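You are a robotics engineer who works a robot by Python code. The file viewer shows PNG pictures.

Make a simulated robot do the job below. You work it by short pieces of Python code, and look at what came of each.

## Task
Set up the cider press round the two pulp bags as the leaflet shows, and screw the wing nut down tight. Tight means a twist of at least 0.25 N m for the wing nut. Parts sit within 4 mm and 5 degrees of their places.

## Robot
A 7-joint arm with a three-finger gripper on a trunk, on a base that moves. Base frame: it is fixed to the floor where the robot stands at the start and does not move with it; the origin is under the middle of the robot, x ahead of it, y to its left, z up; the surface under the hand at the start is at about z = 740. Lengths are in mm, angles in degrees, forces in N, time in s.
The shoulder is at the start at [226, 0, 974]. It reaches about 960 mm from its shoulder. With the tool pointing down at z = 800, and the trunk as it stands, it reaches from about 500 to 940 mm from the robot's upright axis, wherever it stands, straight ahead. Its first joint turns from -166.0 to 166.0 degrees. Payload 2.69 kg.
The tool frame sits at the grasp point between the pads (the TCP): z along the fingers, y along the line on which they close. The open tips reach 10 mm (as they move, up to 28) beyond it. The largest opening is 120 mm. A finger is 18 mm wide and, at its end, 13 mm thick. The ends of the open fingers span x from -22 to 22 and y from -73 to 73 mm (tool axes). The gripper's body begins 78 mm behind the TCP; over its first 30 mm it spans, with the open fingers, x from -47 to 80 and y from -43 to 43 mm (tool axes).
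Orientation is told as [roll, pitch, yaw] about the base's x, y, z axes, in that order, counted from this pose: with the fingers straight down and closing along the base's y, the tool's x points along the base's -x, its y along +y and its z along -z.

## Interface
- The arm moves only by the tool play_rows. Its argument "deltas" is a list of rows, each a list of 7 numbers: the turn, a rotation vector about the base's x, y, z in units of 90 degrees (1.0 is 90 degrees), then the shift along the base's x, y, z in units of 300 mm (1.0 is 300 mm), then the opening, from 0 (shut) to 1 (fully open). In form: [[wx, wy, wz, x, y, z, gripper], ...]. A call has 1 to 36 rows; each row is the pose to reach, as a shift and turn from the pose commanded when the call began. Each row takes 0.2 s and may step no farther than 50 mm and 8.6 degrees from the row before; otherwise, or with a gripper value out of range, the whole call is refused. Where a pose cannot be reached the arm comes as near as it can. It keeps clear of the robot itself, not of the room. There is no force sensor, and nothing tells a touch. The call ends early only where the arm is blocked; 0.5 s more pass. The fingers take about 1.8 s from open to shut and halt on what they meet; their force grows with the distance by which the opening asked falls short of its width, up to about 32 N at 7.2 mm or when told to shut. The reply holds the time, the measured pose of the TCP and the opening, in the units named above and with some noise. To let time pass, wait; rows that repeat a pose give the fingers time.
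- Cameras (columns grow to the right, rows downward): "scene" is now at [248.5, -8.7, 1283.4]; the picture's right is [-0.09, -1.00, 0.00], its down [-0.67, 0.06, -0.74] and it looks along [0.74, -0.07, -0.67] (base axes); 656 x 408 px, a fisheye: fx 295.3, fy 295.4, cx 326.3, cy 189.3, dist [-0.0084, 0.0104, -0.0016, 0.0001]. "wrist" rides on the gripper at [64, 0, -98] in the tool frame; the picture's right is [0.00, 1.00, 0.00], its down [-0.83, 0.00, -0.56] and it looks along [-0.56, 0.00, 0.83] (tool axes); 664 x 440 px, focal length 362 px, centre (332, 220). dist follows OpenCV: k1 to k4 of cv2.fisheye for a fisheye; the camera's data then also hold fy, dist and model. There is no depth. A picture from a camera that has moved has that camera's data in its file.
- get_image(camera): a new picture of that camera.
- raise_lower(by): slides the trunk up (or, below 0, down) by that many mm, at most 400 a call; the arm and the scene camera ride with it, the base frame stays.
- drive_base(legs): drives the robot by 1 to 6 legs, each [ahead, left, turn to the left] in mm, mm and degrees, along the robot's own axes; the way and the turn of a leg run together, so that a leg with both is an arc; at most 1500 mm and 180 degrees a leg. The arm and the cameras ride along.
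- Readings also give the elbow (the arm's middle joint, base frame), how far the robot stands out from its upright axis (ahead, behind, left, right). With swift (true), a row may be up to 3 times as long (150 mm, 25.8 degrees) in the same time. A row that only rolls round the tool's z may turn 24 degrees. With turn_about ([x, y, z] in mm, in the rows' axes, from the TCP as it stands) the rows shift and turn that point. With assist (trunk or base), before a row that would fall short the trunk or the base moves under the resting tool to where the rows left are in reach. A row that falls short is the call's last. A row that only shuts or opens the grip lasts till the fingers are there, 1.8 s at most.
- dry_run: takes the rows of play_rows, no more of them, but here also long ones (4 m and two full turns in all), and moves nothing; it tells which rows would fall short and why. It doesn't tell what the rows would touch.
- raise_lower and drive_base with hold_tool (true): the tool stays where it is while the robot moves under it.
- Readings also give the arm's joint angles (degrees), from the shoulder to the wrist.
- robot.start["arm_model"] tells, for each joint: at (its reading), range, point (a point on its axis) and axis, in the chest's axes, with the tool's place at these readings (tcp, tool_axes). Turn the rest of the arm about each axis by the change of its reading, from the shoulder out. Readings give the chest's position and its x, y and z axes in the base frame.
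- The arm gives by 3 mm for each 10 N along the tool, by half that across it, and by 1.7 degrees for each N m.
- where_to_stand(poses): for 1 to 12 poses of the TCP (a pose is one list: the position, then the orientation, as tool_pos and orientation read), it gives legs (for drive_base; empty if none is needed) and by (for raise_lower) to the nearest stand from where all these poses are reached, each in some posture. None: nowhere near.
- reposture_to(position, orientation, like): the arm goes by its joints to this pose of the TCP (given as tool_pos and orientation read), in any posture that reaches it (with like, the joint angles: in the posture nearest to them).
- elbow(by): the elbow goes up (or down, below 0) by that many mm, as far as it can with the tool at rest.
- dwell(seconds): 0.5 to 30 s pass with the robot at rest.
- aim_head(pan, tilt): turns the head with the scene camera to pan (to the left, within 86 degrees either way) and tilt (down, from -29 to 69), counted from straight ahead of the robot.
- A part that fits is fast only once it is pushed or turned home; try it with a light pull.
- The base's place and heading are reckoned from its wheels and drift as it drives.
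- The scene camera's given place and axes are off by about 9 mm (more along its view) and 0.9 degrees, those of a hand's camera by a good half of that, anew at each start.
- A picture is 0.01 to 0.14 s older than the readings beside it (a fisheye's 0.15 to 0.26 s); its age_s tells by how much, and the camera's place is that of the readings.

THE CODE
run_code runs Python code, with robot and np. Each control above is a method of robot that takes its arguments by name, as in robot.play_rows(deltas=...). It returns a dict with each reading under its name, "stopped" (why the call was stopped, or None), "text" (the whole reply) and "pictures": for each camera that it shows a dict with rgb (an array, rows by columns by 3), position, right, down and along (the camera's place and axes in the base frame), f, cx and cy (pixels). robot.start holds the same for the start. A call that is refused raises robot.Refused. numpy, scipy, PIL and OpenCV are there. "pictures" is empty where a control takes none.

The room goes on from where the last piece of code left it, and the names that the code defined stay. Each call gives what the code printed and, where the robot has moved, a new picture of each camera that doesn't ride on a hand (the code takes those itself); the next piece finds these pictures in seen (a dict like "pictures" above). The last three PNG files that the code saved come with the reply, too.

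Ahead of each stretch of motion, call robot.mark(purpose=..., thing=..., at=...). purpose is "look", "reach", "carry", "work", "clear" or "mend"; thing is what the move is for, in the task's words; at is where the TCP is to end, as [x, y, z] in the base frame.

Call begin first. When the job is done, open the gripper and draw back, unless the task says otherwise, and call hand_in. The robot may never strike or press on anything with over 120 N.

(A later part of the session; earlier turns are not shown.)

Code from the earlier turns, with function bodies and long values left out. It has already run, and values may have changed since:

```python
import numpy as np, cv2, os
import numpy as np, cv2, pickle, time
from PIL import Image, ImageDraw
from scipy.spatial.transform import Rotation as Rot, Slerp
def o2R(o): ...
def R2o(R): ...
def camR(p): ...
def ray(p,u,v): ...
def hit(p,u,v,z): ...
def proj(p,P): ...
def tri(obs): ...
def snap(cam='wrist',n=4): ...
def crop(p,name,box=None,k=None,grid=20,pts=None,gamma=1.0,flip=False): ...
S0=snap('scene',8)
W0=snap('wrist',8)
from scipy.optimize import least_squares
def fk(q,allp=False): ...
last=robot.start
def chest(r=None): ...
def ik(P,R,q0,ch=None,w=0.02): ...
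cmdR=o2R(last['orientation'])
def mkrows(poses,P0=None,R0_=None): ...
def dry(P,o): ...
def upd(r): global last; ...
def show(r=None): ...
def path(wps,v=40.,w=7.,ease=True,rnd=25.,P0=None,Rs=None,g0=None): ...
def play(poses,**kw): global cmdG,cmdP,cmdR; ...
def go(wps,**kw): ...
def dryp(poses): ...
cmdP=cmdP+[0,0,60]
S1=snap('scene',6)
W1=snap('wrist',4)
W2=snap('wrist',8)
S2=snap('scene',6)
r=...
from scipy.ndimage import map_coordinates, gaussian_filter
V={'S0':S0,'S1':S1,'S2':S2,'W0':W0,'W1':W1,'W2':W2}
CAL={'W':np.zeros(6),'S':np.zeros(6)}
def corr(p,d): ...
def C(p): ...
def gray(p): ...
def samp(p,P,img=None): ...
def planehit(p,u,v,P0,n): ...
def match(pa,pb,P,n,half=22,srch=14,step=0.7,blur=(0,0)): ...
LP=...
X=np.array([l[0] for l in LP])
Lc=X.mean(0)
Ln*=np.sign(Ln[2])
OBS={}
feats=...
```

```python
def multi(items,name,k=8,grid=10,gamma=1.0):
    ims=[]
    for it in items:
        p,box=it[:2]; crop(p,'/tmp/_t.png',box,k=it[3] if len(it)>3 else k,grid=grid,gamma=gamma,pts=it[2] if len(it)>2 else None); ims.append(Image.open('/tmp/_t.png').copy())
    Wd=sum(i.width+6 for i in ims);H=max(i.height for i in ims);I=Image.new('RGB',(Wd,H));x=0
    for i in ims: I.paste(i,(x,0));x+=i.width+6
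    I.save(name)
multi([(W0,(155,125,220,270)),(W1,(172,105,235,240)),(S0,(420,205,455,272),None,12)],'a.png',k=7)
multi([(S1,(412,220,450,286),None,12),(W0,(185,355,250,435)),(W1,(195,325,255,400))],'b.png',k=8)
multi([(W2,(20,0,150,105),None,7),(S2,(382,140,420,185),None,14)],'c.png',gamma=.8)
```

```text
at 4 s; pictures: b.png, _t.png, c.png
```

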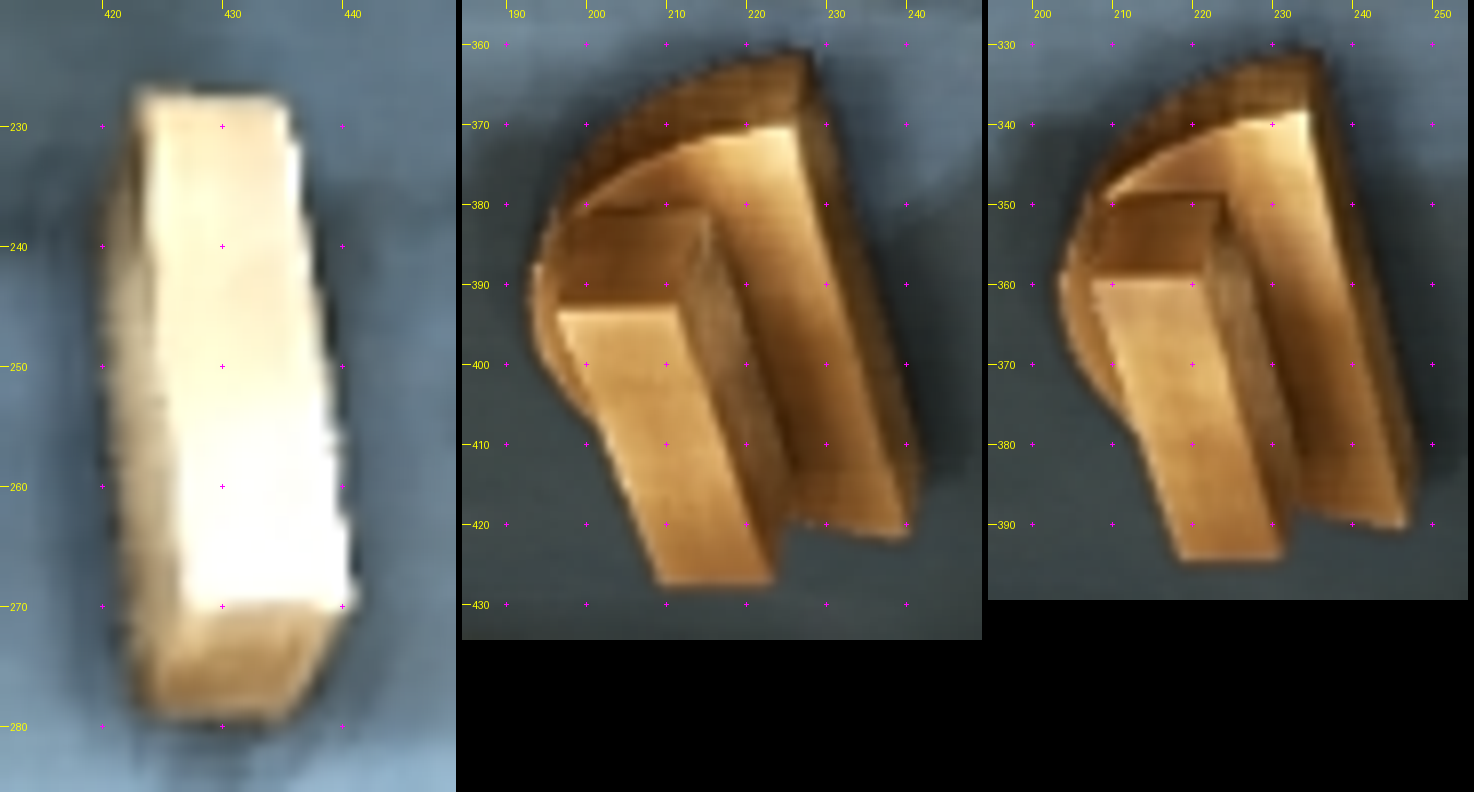

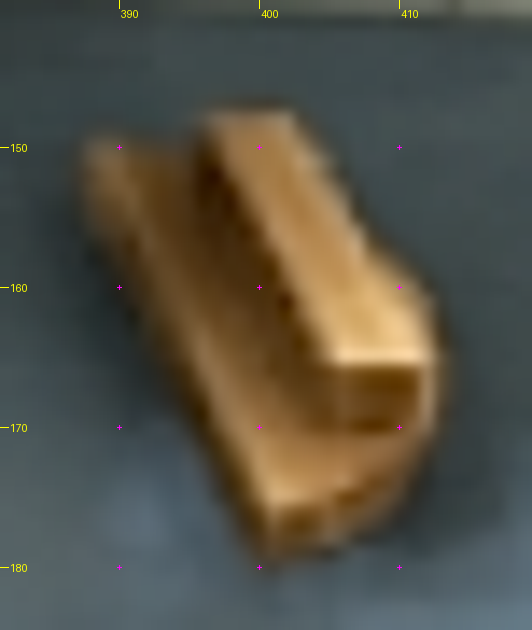

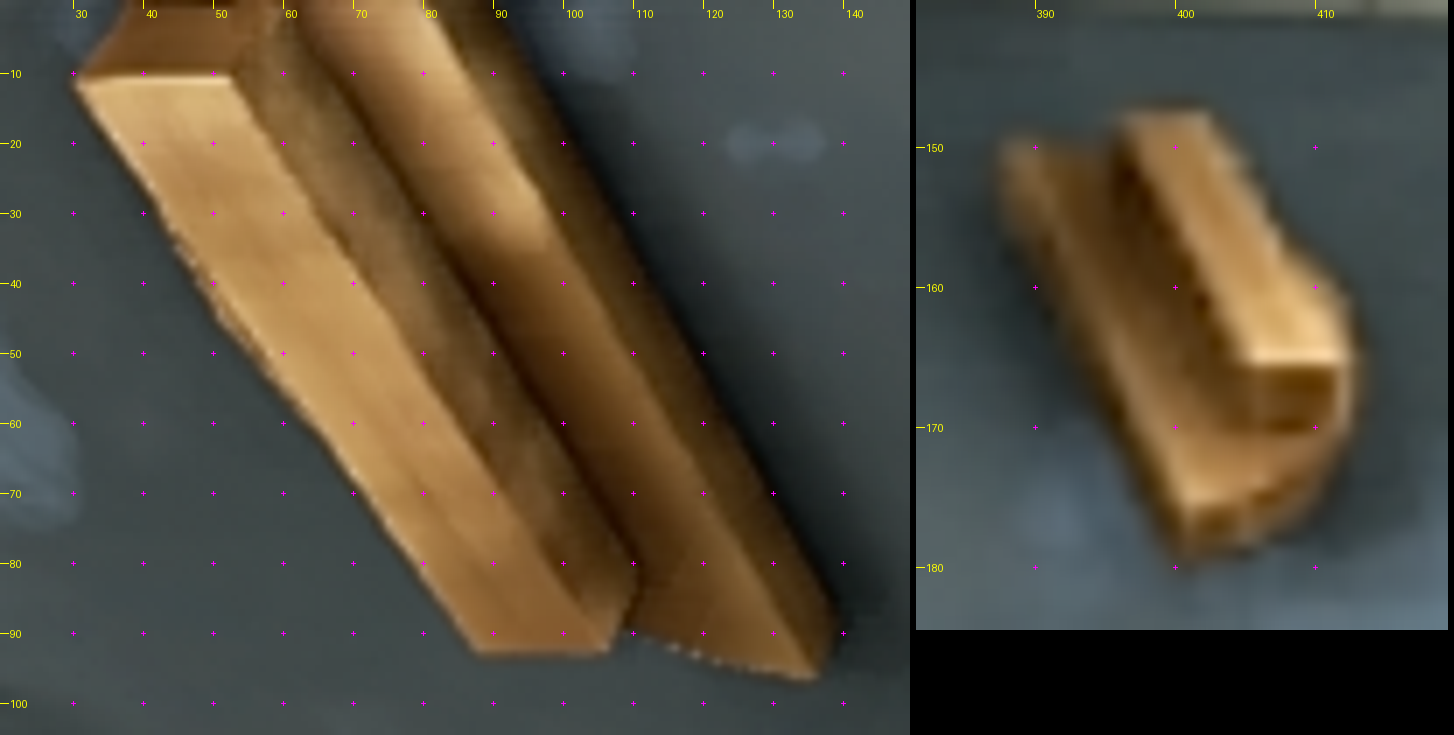

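View /workdir/runs/start0/a.png

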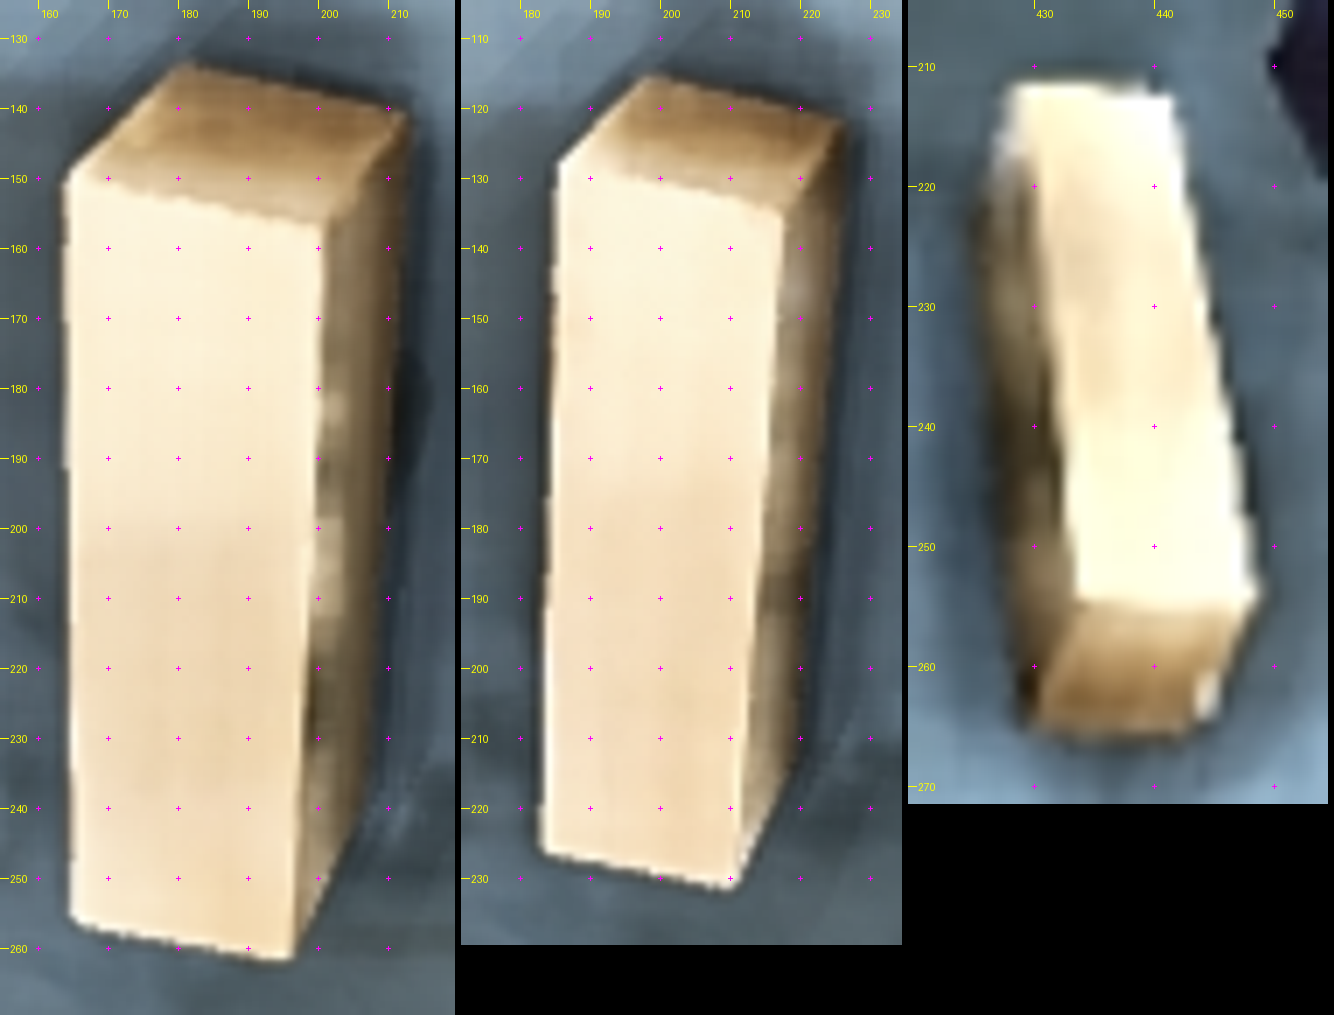

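```python
OBS.update(dict(
bNR=dict(W0=(163.6,149.6),W1=(185.3,127.6),S0=(448.8,254.5),S1=(441.3,270)),
bNL=dict(W0=(200.8,157),W1=(217.6,134.7),S0=(433.6,254.7),S1=(426.8,270.5)),
bFR=dict(W0=(164.6,256.5),W1=(183,226.3),S0=(441.3,212.2),S1=(435.2,227.8)),
bFL=dict(W0=(196.4,262),W1=(210.8,231.6),S0=(428,211.3),S1=(423,227.2)),
bBR=dict(W0=(180.3,133.3),W1=(198,115.2),S0=(443.6,265.3),S1=(435.4,279.6)),
bBL=dict(W0=(213,140.8),W1=(226.4,121.8),S0=(429.7,265.5),S1=(423.5,279.5)),
pNR=dict(W0=(196.3,393.3),W1=(207.3,359.4),W2=(30,11.3),S2=(412,165.4)),
pNL=dict(W0=(211.5,393),W1=(221.3,359),W2=(52.7,10.2),S2=(405.2,165.4)),
pFR=dict(W0=(208.7,427.7),W1=(218.5,394.5),W2=(87.5,93.3),S2=(402.2,147.4)),
pFL=dict(W0=(223.4,427.6),W1=(231.4,394.4),W2=(106.6,92.8),S2=(396,147.6)),
pFT=dict(W0=(240.4,421.8),W1=(246.8,390.6),W2=(136,96.6),S2=(387.7,149.4)),
pNT=dict(W0=(226.2,370.2),W1=(234.6,338.2),S2=(400.5,176))))
PTS={}
def BA(names=None,sp=0.3,sr=0.05,extra=None,verbose=True):
    names=names or [n for n in OBS if len(OBS[n])>1]
    vs=sorted({v for n in names for v in OBS[n]})
    X0=np.array([tri([(C(v),*uv) for v,uv in OBS[n].items()])[0] for n in names])
    idx={v:[i for i,n in enumerate(names) if v in OBS[n]] for v in vs};uv={v:np.array([OBS[names[i]][v] for i in idx[v]],float) for v in vs}
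    nv=len(vs)
    def f(x):
        X=x[12+6*nv:].reshape(-1,3);r=[x[:3]/3,x[3:6]/.4,x[6:9]/6,x[9:12]/.7]
        for k,v in enumerate(vs):
            d=x[12+6*k:18+6*k];p=corr(V[v],(x[:6] if v[0]=='W' else x[6:12])+d)
            r+=[((proj(p,X[idx[v]])-uv[v])/.4).ravel(),d[:3]/sp,d[3:]/sr]
        if extra: r.append(extra(dict(zip(names,X))))
        return np.concatenate(r)
    s=least_squares(f,np.r_[CAL['W'],CAL['S'],np.zeros(6*nv),X0.ravel()],loss='soft_l1',f_scale=1.5)
    sd=np.sqrt(np.diag(np.linalg.pinv(s.jac.T@s.jac)))
    CAL['W']=s.x[:6];CAL['S']=s.x[6:12];PTS.update(dict(zip(names,s.x[12+6*nv:].reshape(-1,3))))
    if verbose:
        print('W',np.round(s.x[:6],2).tolist(),np.round(sd[:6],2).tolist());print('S',np.round(s.x[6:12],2).tolist(),np.round(sd[6:12],2).tolist())
        for k,v in enumerate(vs):
            d=s.x[12+6*k:18+6*k];p=corr(V[v],CAL[v[0]]+d);e=proj(p,np.array([PTS[names[i]] for i in idx[v]]))-uv[v]
            print(v,len(e),'rms %.2f max %.2f'%(np.sqrt((e**2).mean()),abs(e).max()),names[idx[v][abs(e).max(1).argmax()]],np.round(d,2).tolist())
    return s
BA()
for n in PTS:
    if n[0]!='L':print(n,PTS[n])
```

```text
W [0.65, -0.24, -0.06, 0.18, 0.19, 0.15] [2.8, 2.52, 2.57, 0.2, 0.27, 0.14]
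S [2.54, -0.17, 2.4, 0.6, -0.11, 0.26] [3.59, 3.46, 2.26, 0.27, 0.26, 0.16]
S0 26 rms 0.16 max 0.66 bBR [-0.04, 0.1, -0.05, -0.01, -0.0, 0.03]
S1 26 rms 0.17 max 0.53 bBL [0.05, -0.16, 0.02, 0.06, 0.01, -0.04]
S2 25 rms 0.11 max 0.32 pNR [-0.01, 0.06, 0.04, -0.03, -0.0, 0.01]
W0 15 rms 0.16 max 0.40 bNL [-0.22, 0.07, -0.02, -0.02, -0.07, 0.02]
W1 18 rms 0.10 max 0.34 pFR [0.22, -0.08, 0.01, 0.03, 0.07, -0.02]
W2 27 rms 0.06 max 0.21 pNL [0.01, 0.01, 0.0, 0.0, 0.0, -0.0]
bNR [ 568.  -303.4  787.2]
bNL [ 579.6 -274.4  776.9]
bFR [ 695.8 -335.3  784.2]
bFL [ 706.4 -303.5  780.7]
bBR [ 567.9 -302.5  745.8]
bBL [ 578.  -273.5  739.1]
pNR [ 964.8 -355.3  783.6]
pNL [ 963.9 -331.7  783.5]
pFR [1067.7 -354.7  783.5]
pFL [1067.2 -330.4  783.5]
pFT [1090.6 -309.6  762. ]
pNT [ 934.9 -309.7  764.7]
at 4 s; pictures: none, as the robot has not moved
```

```python
ZT=742
for n,(p,u,v,z) in dict(rbagN=('S1',515.5,184.3,ZT),rbagF=('S1',503.6,163.5,ZT),lbagR=('S2',263.3,195.3,ZT),hoopc=('S1',520.5,224,ZT+45),washer=('S0',486,165,ZT+5),nut=('W1',123,388,ZT+10),
  tabFL=('S2',76,260,ZT),tabFR=('S2',583,293,ZT),tabBL=('S2',166,135.5,ZT),tabB2=('S2',420,140.5,ZT),leg2=('S2',552,350,0),tab2=('S2',572,159,ZT),tab2b=('S2',644,272,ZT),legR=('S2',470,366,0),legL=('S2',182,345,0),
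  rackFR=('S2',245,265,ZT),rackFL=('S2',128,249,ZT),lplateN=('S2',197,178,ZT)).items(): print(n,hit(C(p),u,v,z))
print('bag top',tri([(C('S2'),258.5,170),(C('W1'),517,373)]))
print('thread',tri([(C('S0'),321.7,137.5),(C('S1'),322.3,161),(C('W1'),432,396)]))
print('rodbase',tri([(C('S0'),322.5,188),(C('S1'),323,205),(C('W1'),408,292),(C('W0'),417,329)]))
o,d=ray(C('S2'),322,123.5); print('top',o+d*(786-o[0])/d[0])
o,d=ray(C('S2'),258.8,170); b=hit(C('S2'),263.3,195.3,ZT); print('bag top',o+d*(b[0]-o[0])/d[0])
o,d=ray(C('S2'),215,170.5); print('bag top L',o+d*(842-o[2])/d[2])
crop(S2,'a.png',(100,165,270,275),k=8,grid=10)
```

```text
rbagN [ 878.2 -755.9  742. ]
rbagF [1001.4 -777.9  742. ]
lbagR [914.7 119.9 742. ]
hoopc [ 664.1 -608.3  787. ]
washer [ 919.3 -615.5  747. ]
nut [1099.  -553.4  752. ]
tabFL [673.  727.7 742. ]
tabFR [ 413.7 -748.3  742. ]
tabBL [1359.9  611.9  742. ]
tabB2 [1175.2 -470.4  742. ]
leg2 [  373.5 -1205.6     0. ]
tab2 [ 1021.2 -1257.6   742. ]
tab2b [  378.6 -1134.4   742. ]
legR [ 453.8 -697.4    0. ]
legL [693.  655.8   0. ]
rackFR [662.6 153.4 742. ]
rackFL [720.5 525.5 742. ]
lplateN [1026.   364.5  742. ]
bag top (array([912.1, 118.8, 842.9]), [1.3, 1.3])
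thread (array([778.1, -51.5, 956. ]), [1.2, 2.5, 1.6])
rodbase (array([774.9, -50.8, 819.1]), [0.3, 0.4, 0.8, 1.0])
top [ 786.   -52.7 1045.8]
bag top [914.7 118.9 839.3]
bag top L [925.2 251.4 842. ]
at 4 s; pictures: a.png
```

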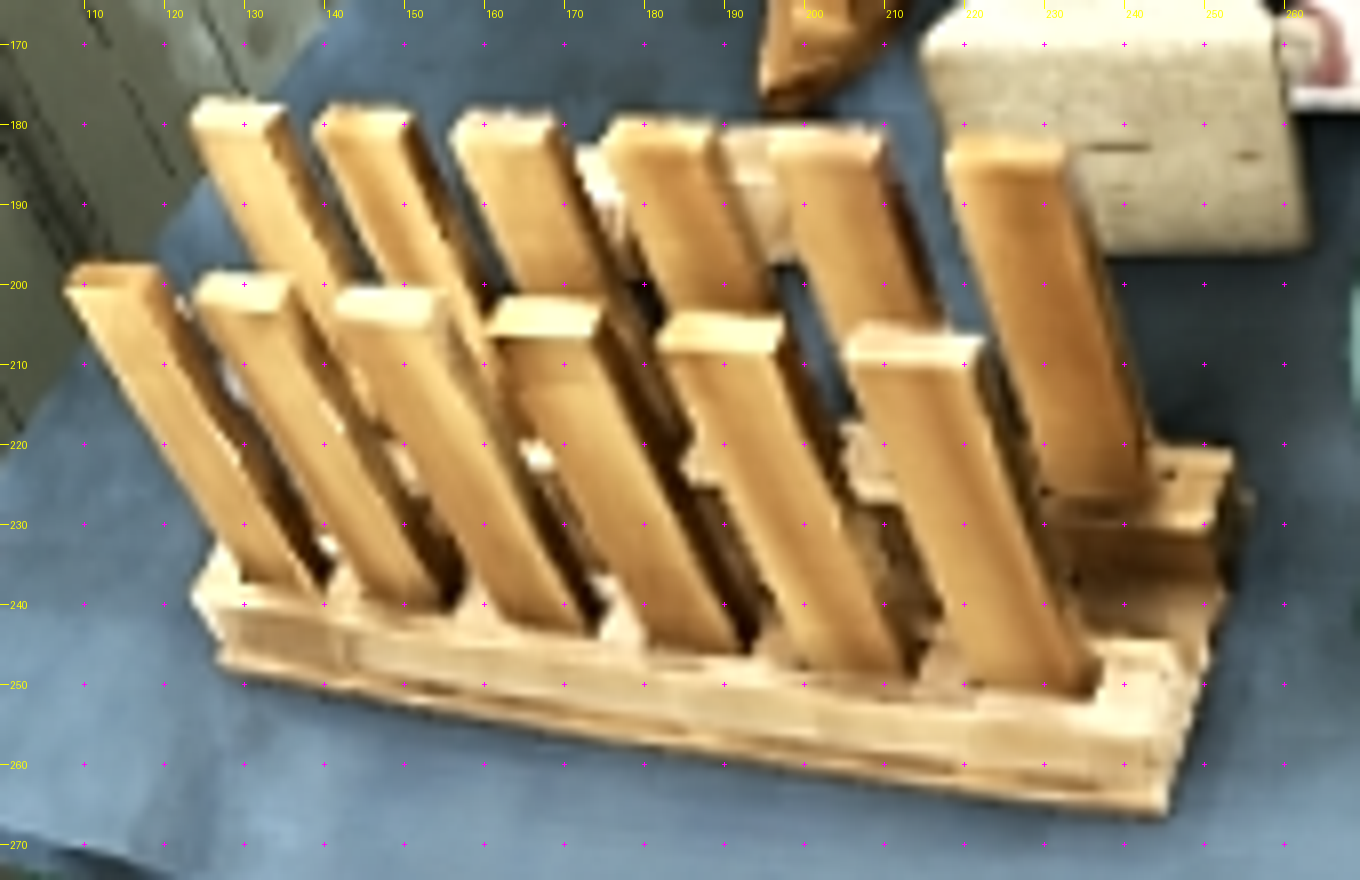

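```python
def ortho(p,c,z,half,res=0.25,psi=0,gamma=1.):
    """top view: up = +u, left = +v"""
    hu,hv=(half,half) if np.isscalar(half) else half
    su=np.arange(hu,-hu-1e-6,-res);sv=np.arange(hv,-hv-1e-6,-res)
    a=np.array([np.cos(np.radians(psi)),np.sin(np.radians(psi)),0]);b=np.array([-a[1],a[0],0])
    P=np.array([c[0],c[1],z])+su[:,None,None]*a+sv[None,:,None]*b
    uv=proj(p,P.reshape(-1,3)).reshape(len(su),len(sv),2).astype(np.float32)
    im=cv2.remap(p['rgb'],uv[...,0],uv[...,1],cv2.INTER_CUBIC)
    return (255*(im/255.)**gamma).astype(np.uint8)
def oimg(im,half,res,grid=10,lines=None,lab=20):
    hu,hv=(half,half) if np.isscalar(half) else half
    I=Image.fromarray(im);D=ImageDraw.Draw(I);f=lambda u,v:((hv-v)/res,(hu-u)/res)
    if grid:
        for u in range(-int(hu//grid)*grid,int(hu)+1,grid):
            if u%lab==0:D.text((2,f(u,0)[1]-5),str(u),fill=(255,255,0))
            for v in range(-int(hv//grid)*grid,int(hv)+1,grid):
                X,Y=f(u,v);D.line([(X-1,Y),(X+1,Y)],fill=(255,0,255));D.line([(X,Y-1),(X,Y+1)],fill=(255,0,255))
        for v in range(-int(hv//grid)*grid,int(hv)+1,grid):
            if v%lab==0:D.text((f(0,v)[0]-6,2),str(v),fill=(255,255,0))
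    for l in lines or []: D.line([f(*q[:2]) for q in l],fill=(0,255,255))
    return I
def hcat(ims,name):
    I=Image.new('RGB',(sum(i.width+6 for i in ims),max(i.height for i in ims)));x=0
    for i in ims:I.paste(i,(x,0));x+=i.width+6
    I.save(name)
def multi(items,name,k=8,grid=10,gamma=1.0):
    import io
    ims=[]
    for it in items:
        p,box=it[:2]; crop(p,'/tmp/_t.bmp',box,k=it[3] if len(it)>3 else k,grid=grid,gamma=gamma,pts=it[2] if len(it)>2 else None); ims.append(Image.open('/tmp/_t.bmp').copy())
    hcat(ims,name)
oimg(ortho(C('W1'),(784,-52),828,135,.25,-10,.7),135,.25).save('a.png')
hcat([oimg(ortho(C(v),(784,-52),828,135,.4,-10,.7),135,.4) for v in('W0','S2')],'b.png')
```

```text
at 4 s; pictures: a.png, b.png
```

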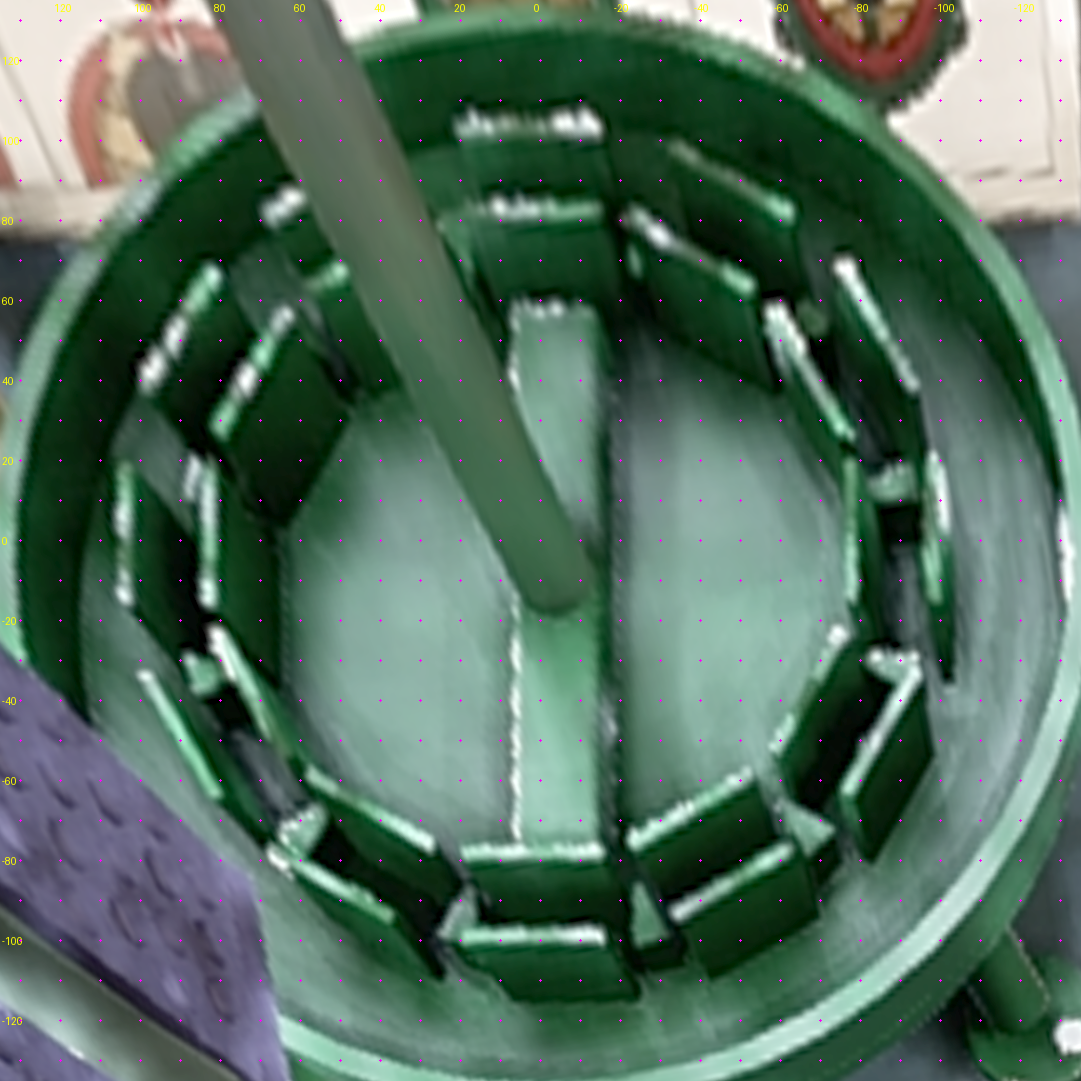

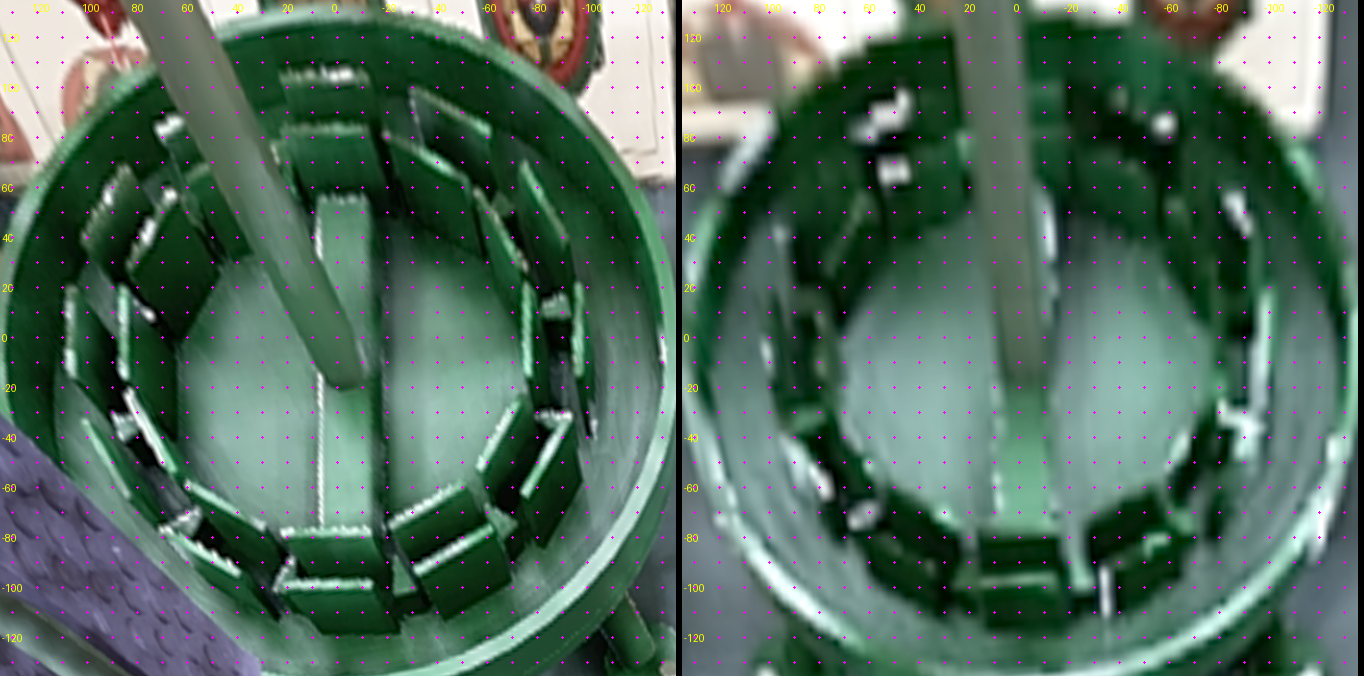

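```python
def camtool(p):
    """tool pose from the (nominal) wrist camera pose"""
    Rc=camR(p);U,_,Vt=np.linalg.svd(Rc);Rc=U@Vt
    R=Rc@RCT.T; return np.array(p['position'])-R@TCT,R
a_=np.arctan2(0.5565,0.8308)
RCT=np.array([[0,1,0],[-np.cos(a_),0,-np.sin(a_)],[-np.sin(a_),0,np.cos(a_)]]).T;TCT=np.array([64.,0,-98])
for v in('W0','W1','W2'):
    P,R=camtool(V[v]);print(v,P,np.round(R2o(R),2).tolist())
def resync():
    global cmdP,cmdR
    p=robot.get_image(camera='wrist')['pictures']['wrist'];cmdP,cmdR=camtool(p)
robot.mark(purpose='reach',thing='right pulp bag',at=[895,-790,835])
r=upd(robot.drive_base(legs=[[130,-320,-10]]));print(r['text'])
resync();show()
V['S3']=snap('scene',6);V['W3']=snap('wrist',4)
crop(V['W3'],'a.png',k=2,flip=False)
```

```text
W0 [ 501.9 -151.6  999.8] [-0.02, 0.0, 0.34]
W1 [ 502.4 -152.7 1059.4] [-0.05, 0.0, 0.21]
W2 [ 858.4  -45.2 1101.9] [-0.18, -24.62, 0.13]
clock: 7.5
tool_pos: [937.7, -526.2, 1101.4]
orientation: [0.1, -24.8, -10.6]
width: 120.1
joint angles: [47.4, 112.3, -73.1, 77.7, -85.1, 89.9, -145.4]
elbow: [525.5, -626.4, 1179.4]
trunk travel left (down, up): [-610.0, 3.0]
robot x, y, heading: [100.4, -325.0, -10.3]
stands out: [883.0, 306.0, 306.0, 306.0]
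chest position: [223.6, -348.6, 1033.1]
chest axes: [[0.9829, -0.184, 0.0001], [0.184, 0.9829, -0.0003], [0.0, 0.0003, 1.0]]
head pan, tilt: [-5.4, 42.2]
t 7.5 pos [937.7, -526.2, 1101.4] o [0.1, -24.8, -10.6] w 120.1 q [47.4, 112.3, -73.1, 77.7, -85.1, 89.9, -145.4] chest [223.6, -348.6, 1033.1] stop None
   cmd [ 934.9 -527.9 1102. ] [ -0.1 -24.7 -10.3] err [ 2.8  1.7 -0.6]
at 7 s; pictures: scene, a.png
```

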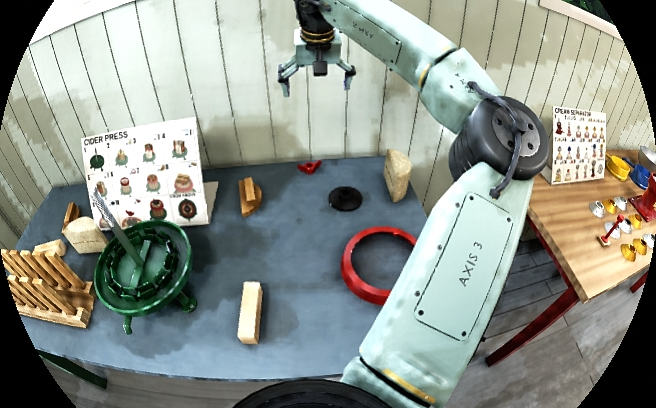

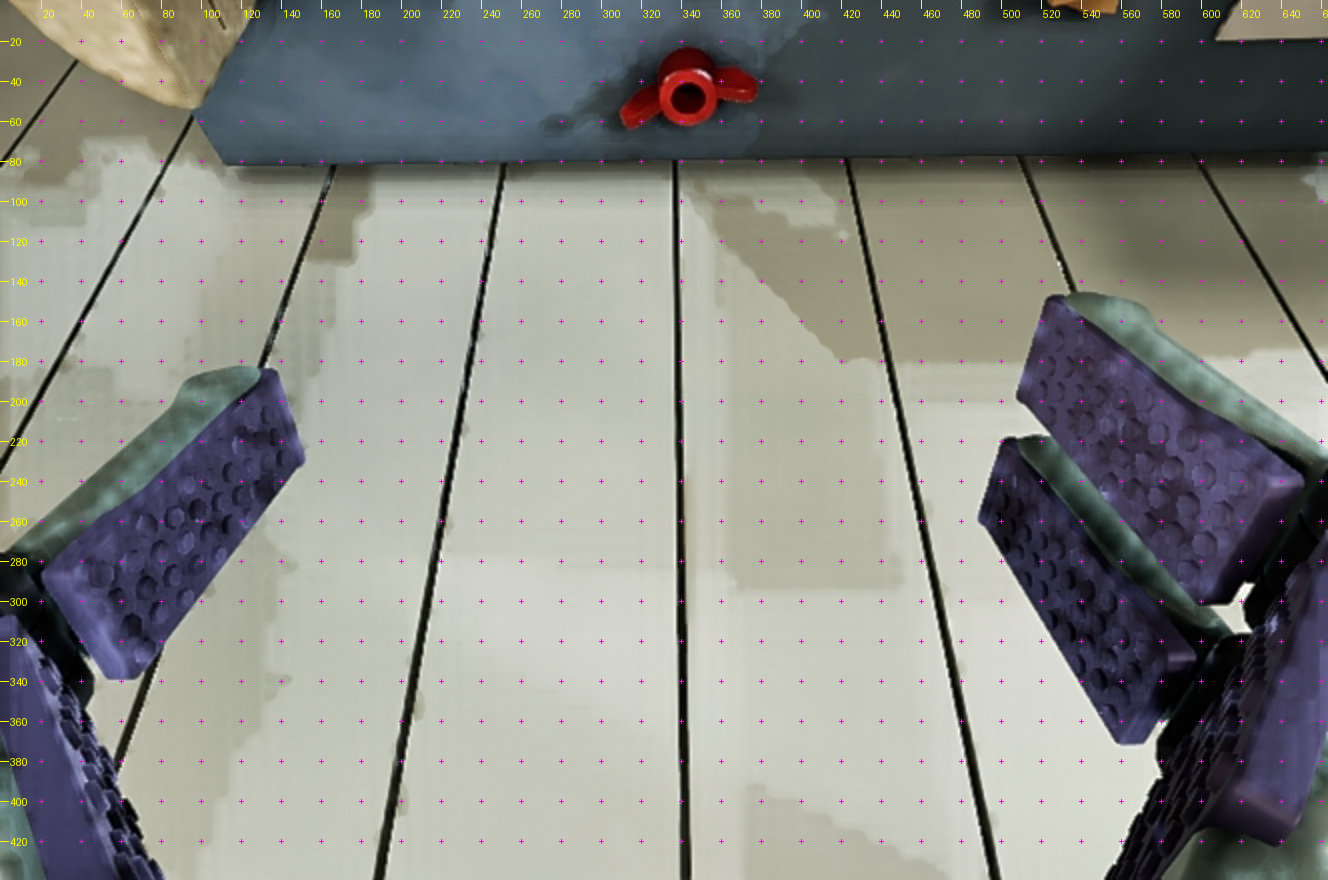

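```python
S3=V['S3'];W3=V['W3']
multi([(S3,(370,140,425,210),None,12),(S3,(228,170,272,222),None,14)],'a.png')
multi([(S3,(230,272,272,352),None,12),(W3,(300,15,390,72),None,9)],'b.png')
crop(S3,'c.png',(80,180,215,345),k=7,grid=10,gamma=.7)
```

```text
at 7 s; pictures: a.png, b.png, c.png
```

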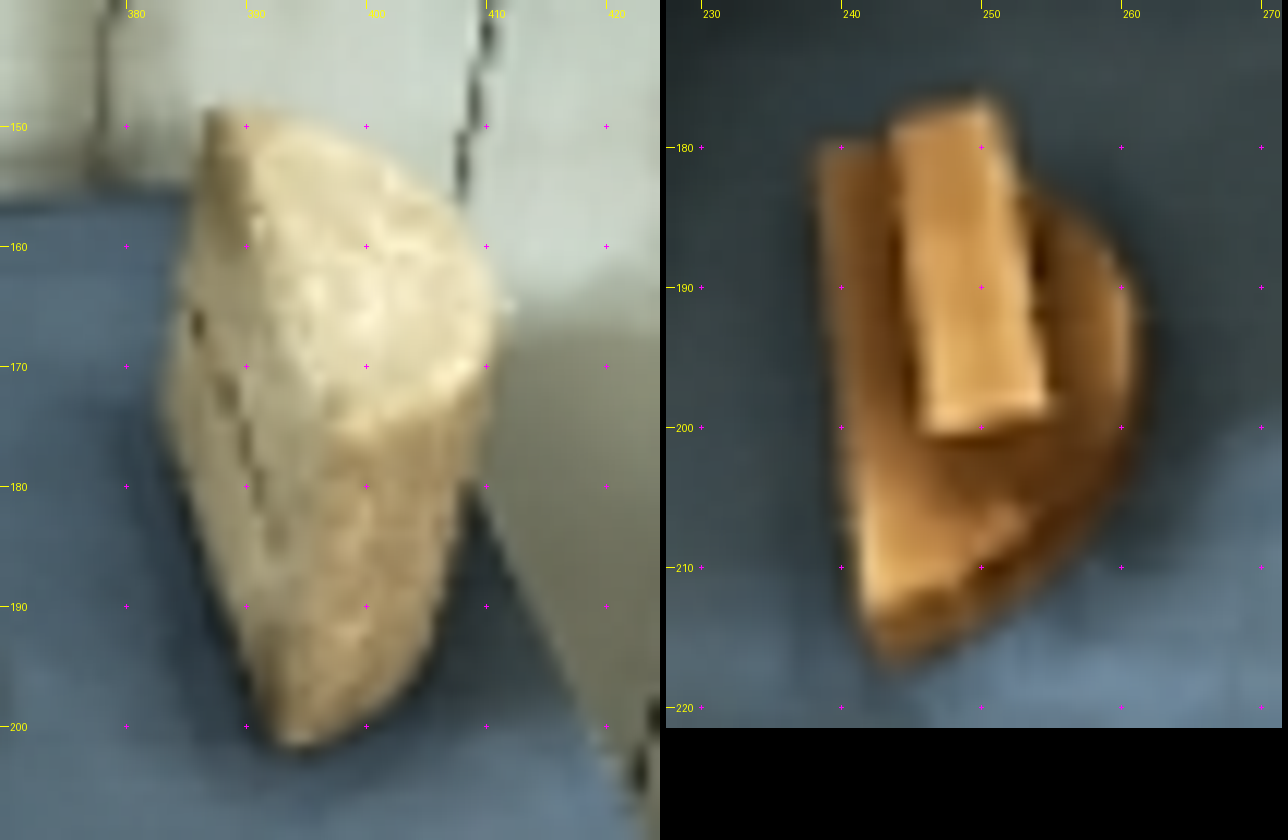

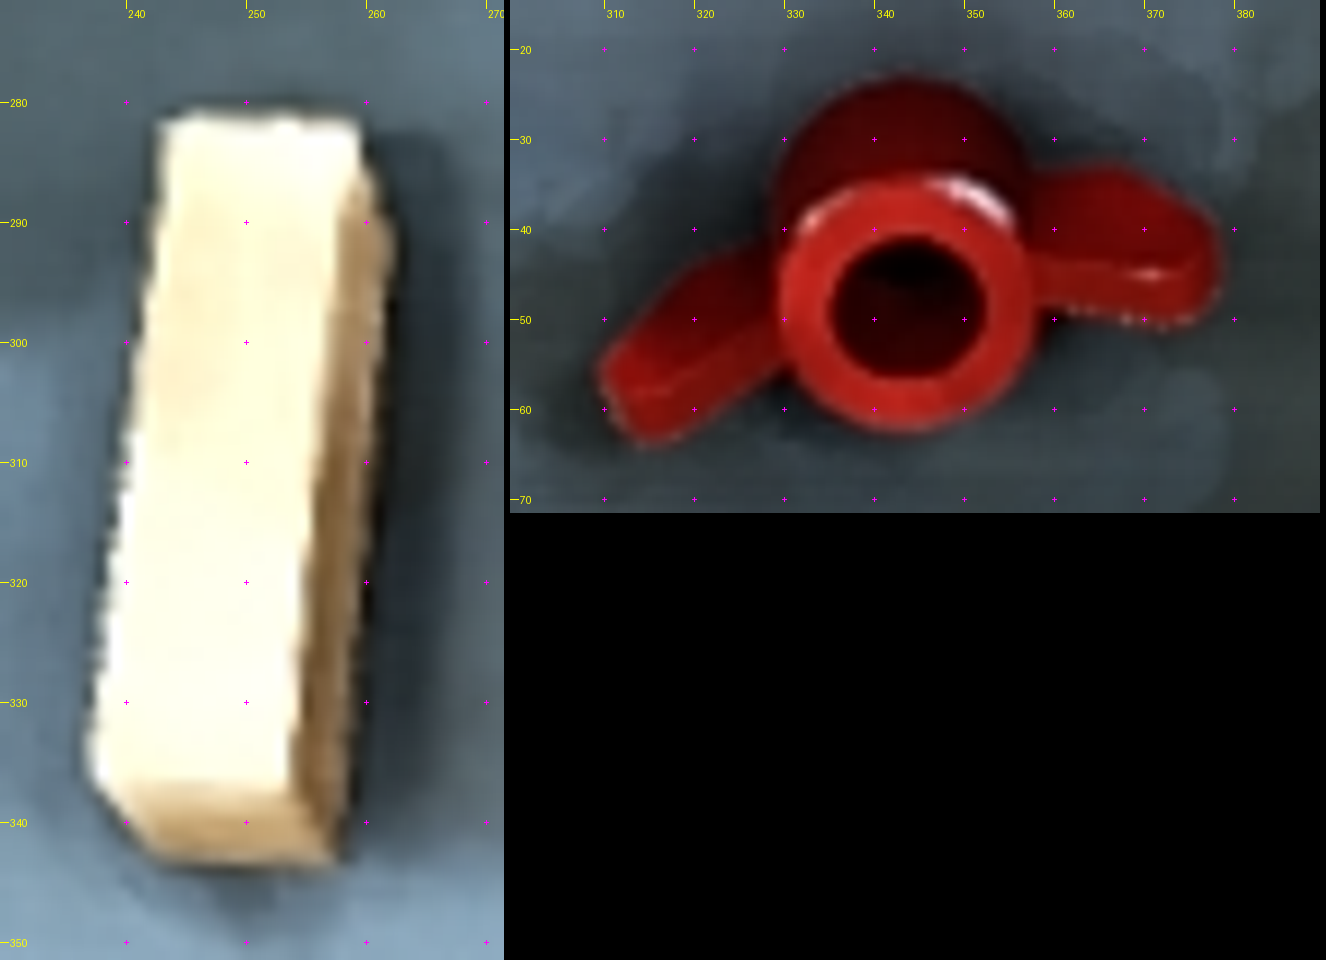

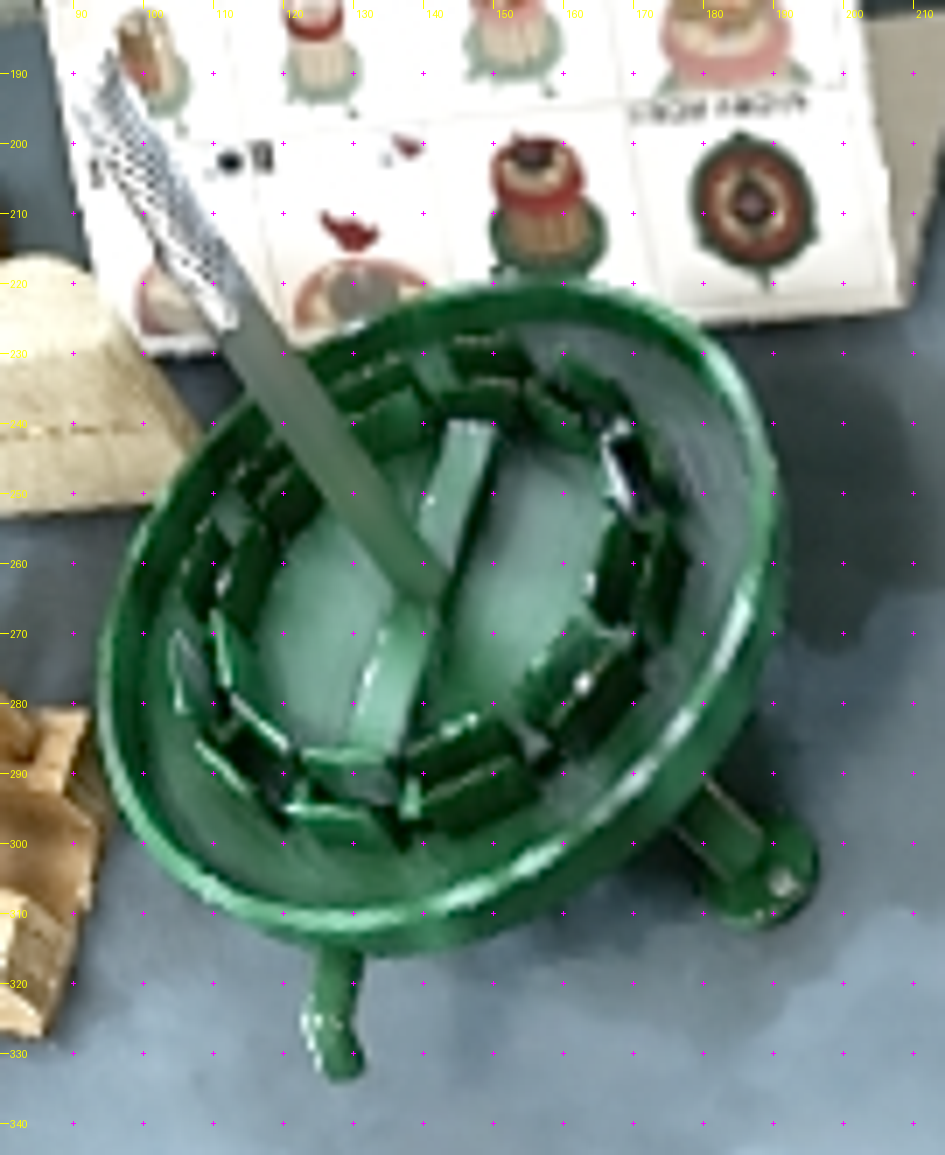

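```python
STAND={v:0 for v in V};STAND['S3']=STAND['W3']=1;CUR=1
SOFF={0:np.zeros(3),1:np.zeros(3)};PIV=np.array([785.,-50,0])
def stand_corr(p,s):
    q=dict(p);Rz=Rot.from_euler('z',s[2],degrees=True).as_matrix()
    q['position']=Rz@(np.array(p['position'])-PIV)+PIV+[s[0],s[1],0]
    for k in('right','down','along'):q[k]=Rz@p[k]
    return q
VD={}
def C(p):
    if isinstance(p,str): return stand_corr(corr(V[p],CAL[p[0]]+VD.get(p,0)),SOFF[STAND[p]])
    return corr(p,CAL['S' if p.get('model')=='fisheye' else 'W'])
def take(name,n=4):
    V[name]=snap('wrist' if name[0]=='W' else 'scene',n);STAND[name]=CUR;V[name]['read']={k:last.get(k) for k in('tool_pos','orientation','width','joint angles')};V[name]['cmd']=(cmdP.copy(),cmdR.copy());return V[name]
from scipy.sparse import lil_matrix
PADY=[]
def BA(sp=0.4,sr=0.07,extra=None,verbose=True):
    names=[n for n in OBS if len(OBS[n])>1]
    vs=sorted({v for n in names for v in OBS[n]});st=[s for s in SOFF if s!=CUR]
    X0=np.array([tri([(C(v),*uv) for v,uv in OBS[n].items()])[0] for n in names])
    idx={v:[i for i,n in enumerate(names) if v in OBS[n]] for v in vs};uv={v:np.array([OBS[names[i]][v] for i in idx[v]],float) for v in vs}
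    nv=len(vs);o1=12+6*nv;o2=o1+3*len(st)
    def f(x):
        X=x[o2:].reshape(-1,3);r=[x[:3]/3,x[3:6]/.4,x[6:9]/6,x[9:12]/.7,(x[o1:o2].reshape(-1,3)/[15,15,1.5]).ravel()]
        so={s:x[o1+3*i:o1+3*i+3] for i,s in enumerate(st)};so[CUR]=np.zeros(3)
        for k,v in enumerate(vs):
            d=x[12+6*k:18+6*k];p=stand_corr(corr(V[v],(x[:6] if v[0]=='W' else x[6:12])+d),so[STAND[v]])
            r+=[((proj(p,X[idx[v]])-uv[v])/.35).ravel(),d[:3]/sp,d[3:]/sr]
        if extra: r.append(np.atleast_1d(extra(dict(zip(names,X)),x[:6])))
        return np.concatenate(r)
    s=least_squares(f,np.r_[CAL['W'],CAL['S'],np.zeros(6*nv),np.ravel([SOFF[k] for k in st]),X0.ravel()],loss='soft_l1',f_scale=1.5,x_scale='jac',max_nfev=25)
    sd=np.sqrt(np.diag(np.linalg.pinv(s.jac.T@s.jac)))
    CAL['W']=s.x[:6];CAL['S']=s.x[6:12];PTS.update(dict(zip(names,s.x[o2:].reshape(-1,3))));SOFF[CUR]=np.zeros(3)
    for i,k in enumerate(st):SOFF[k]=s.x[o1+3*i:o1+3*i+3]
    for k,v in enumerate(vs):VD[v]=s.x[12+6*k:18+6*k]
    if verbose:
        print('W',np.round(s.x[:6],2).tolist(),np.round(sd[:6],2).tolist());print('S',np.round(s.x[6:12],2).tolist(),np.round(sd[6:12],2).tolist());print({k:np.round(v,2).tolist() for k,v in SOFF.items()},np.round(sd[o1:o2],2).tolist())
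        for k,v in enumerate(vs):
            e=proj(C(v),np.array([PTS[names[i]] for i in idx[v]]))-uv[v]
            print(v,len(e),'rms %.2f max %.2f'%(np.sqrt((e**2).mean()),abs(e).max()),names[idx[v][abs(e).max(1).argmax()]],np.round(VD[v],2).tolist())
    return s
for n,uv in dict(bFL=(242.9,281),bFR=(259.3,281.6),bNL=(236.8,336.3),bNR=(253.6,337.5),bBL=(242,343.6),bBR=(258.2,343.8),pFL=(243.2,178.2),pFR=(250.8,176.2),pNL=(245.8,200.7),pNR=(254.8,199.2),pFT=(238,179.8),pNT=(241.7,213.8)).items(): OBS[n]['S3']=uv
def leafmatch(v,thr=.85,srch=18):
    X=np.array([PTS[n] for n in PTS if n[0]=='L']);n_=np.linalg.svd(X-X.mean(0))[2][2];c=0
    for n in OBS:
        if n[0]=='L':
            P=planehit(C('W2'),*OBS[n]['W2'],X.mean(0),n_)
            m=match(C('W2'),C(v),P,n_,half=20,srch=srch,blur=(2. if v[0]=='S' else .5,0))
            if m is not None and m[1]>thr: OBS[n][v]=m[0];c+=1
    print(v,c,'leaflet matches')
leafmatch('S3')
BA()
for n in PTS:
    if n[0]!='L':print(n,PTS[n])
c3=C('S3')
print('bag near bottom',hit(c3,393,201.5,742),tri([(c3,394,201.8),(C('S1'),515.5,184.3)]),'far bottom',hit(c3,383.2,173,742))
print('bag far top',tri([(c3,387.3,148.6),(C('W3'),96,53)]))
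print('rod top',tri([(c3,93,191),(C('S2'),322,123.5)]),'thread',tri([(c3,112.5,226.5),(C('S2'),322.3,161.5),(C('W1'),432,396)]))
print('nut',tri([(C('W3'),343.7,48.7),(C('W1'),123.3,394.7)]))
hcat([oimg(ortho(c3,(940,-795),z,(90,60),.2,-10),(90,60),.2) for z in(742,842)],'a.png')
```

```text
S3 20 leaflet matches
W [0.94, -1.04, -0.64, 0.23, -0.02, 0.05] [2.84, 2.54, 2.61, 0.2, 0.19, 0.12]
S [3.83, -0.77, 2.1, 0.49, -0.08, 0.16] [3.36, 3.08, 2.23, 0.23, 0.17, 0.13]
{0: [1.56, 6.66, -0.19], 1: [0.0, 0.0, 0.0]} [1.81, 2.47, 0.19]
S0 26 rms 0.23 max 0.84 bBR [-0.05, 0.09, -0.05, -0.01, 0.01, 0.02]
S1 26 rms 0.20 max 0.84 bNL [0.06, -0.16, -0.01, 0.06, 0.01, -0.05]
S2 25 rms 0.10 max 0.31 pNR [-0.0, 0.04, 0.05, -0.02, 0.01, -0.01]
S3 32 rms 0.20 max 0.80 bFL [0.0, 0.01, 0.01, -0.01, -0.03, 0.04]
W0 15 rms 0.18 max 0.35 pFR [-0.3, 0.12, -0.02, -0.03, -0.08, 0.01]
W1 18 rms 0.13 max 0.27 pNL [0.32, -0.12, -0.02, 0.02, 0.07, -0.02]
W2 27 rms 0.07 max 0.26 pNL [0.0, -0.02, 0.03, 0.02, 0.0, 0.0]
bNR [ 568.  -298.   786.3]
bNL [ 575.8 -265.4  785.2]
bFR [ 695.4 -330.   784.4]
bFL [ 700.9 -294.9  787.6]
bBR [ 568.8 -298.3  742.3]
bBL [ 575.2 -265.6  745.2]
pNR [ 963.1 -350.4  784.5]
pNL [ 962.  -326.4  784.8]
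pFR [1065.2 -349.7  785. ]
pFL [1064.9 -325.6  784.7]
pFT [1088.6 -305.2  763. ]
pNT [ 938.4 -306.5  761.8]
bag near bottom [ 884.  -742.3  742. ] (array([ 865.7, -735.1,  757.5]), [1.8, 1.8]) far bottom [1016.7 -770.   742. ]
bag far top (array([ 999.5, -762.8,  852.3]), [1.1, 1.1])
rod top (array([ 778.5,  -46.6, 1049.8]), [0.2, 0.2]) thread (array([771.9, -46.4, 958.8]), [1.1, 0.9, 1.7])
nut (array([1094.2, -541.2,  766.6]), [1.8, 1.8])
at 7 s; pictures: a.png
```

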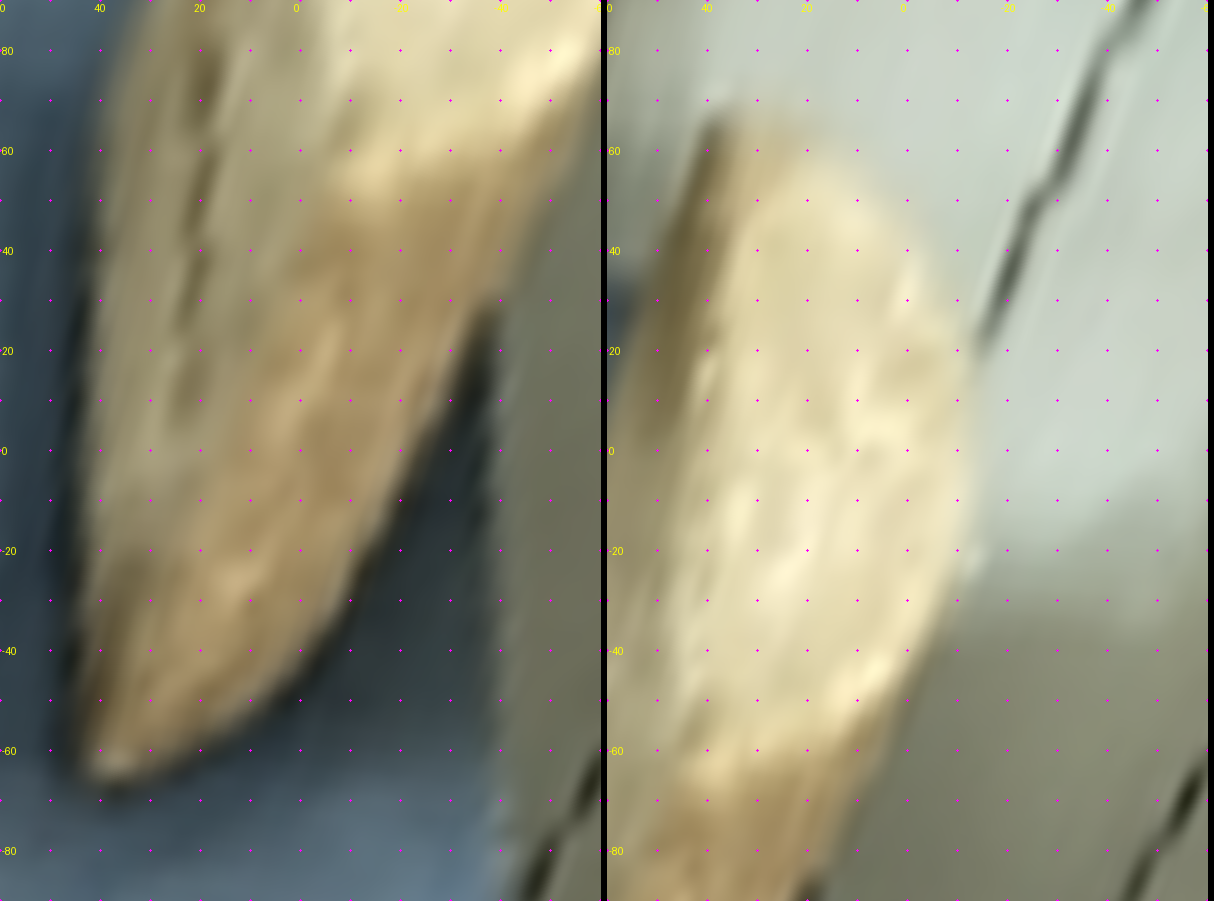

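```python
def uvw(c,psi,u,v,z):
    a=np.radians(psi);return np.array([c[0]+u*np.cos(a)-v*np.sin(a),c[1]+u*np.sin(a)+v*np.cos(a),z])
bc=np.array([942.4,-781.2]);bpsi=-11.5
pp=path([(uvw(bc,bpsi,-88,0,945),[0,-8,bpsi],0.75)])
print(len(pp),dryp(pp))
print(dryp(pp+[(uvw(bc,bpsi,-43,0,833),o2R([0,-22,bpsi]),.75)]))
play(pp);show()
take('W4');take('S4')
crop(V['W4'],'a.png',k=2)
```

```text
9 would fall short: row 9 (row 9: joint 7 at its end (1 is at the shoulder); short by 11.0 mm and 1.0 degrees; another posture of the arm reaches the last pose; with assist the robot looks for a place from which the rows are in reach)
would fall short: row 9 (row 9: joint 7 at its end (1 is at the shoulder); short by 11.0 mm and 1.0 degrees; another posture of the arm reaches the last pose; with assist the robot looks for a place from which the rows are in reach)
t 9.6 pos [860.7, -754.4, 950.9] o [0.3, -8.5, -11.9] w 90.0 q [58.6, 99.7, -80.0, 63.3, -86.5, 94.8, -172.8] chest [224.7, -348.5, 1030.6] stop None
   cmd [ 856.2 -763.7  945. ] [  0.   -8.  -11.5] err [4.5 9.3 5.9]
at 10 s; pictures: scene, a.png
```

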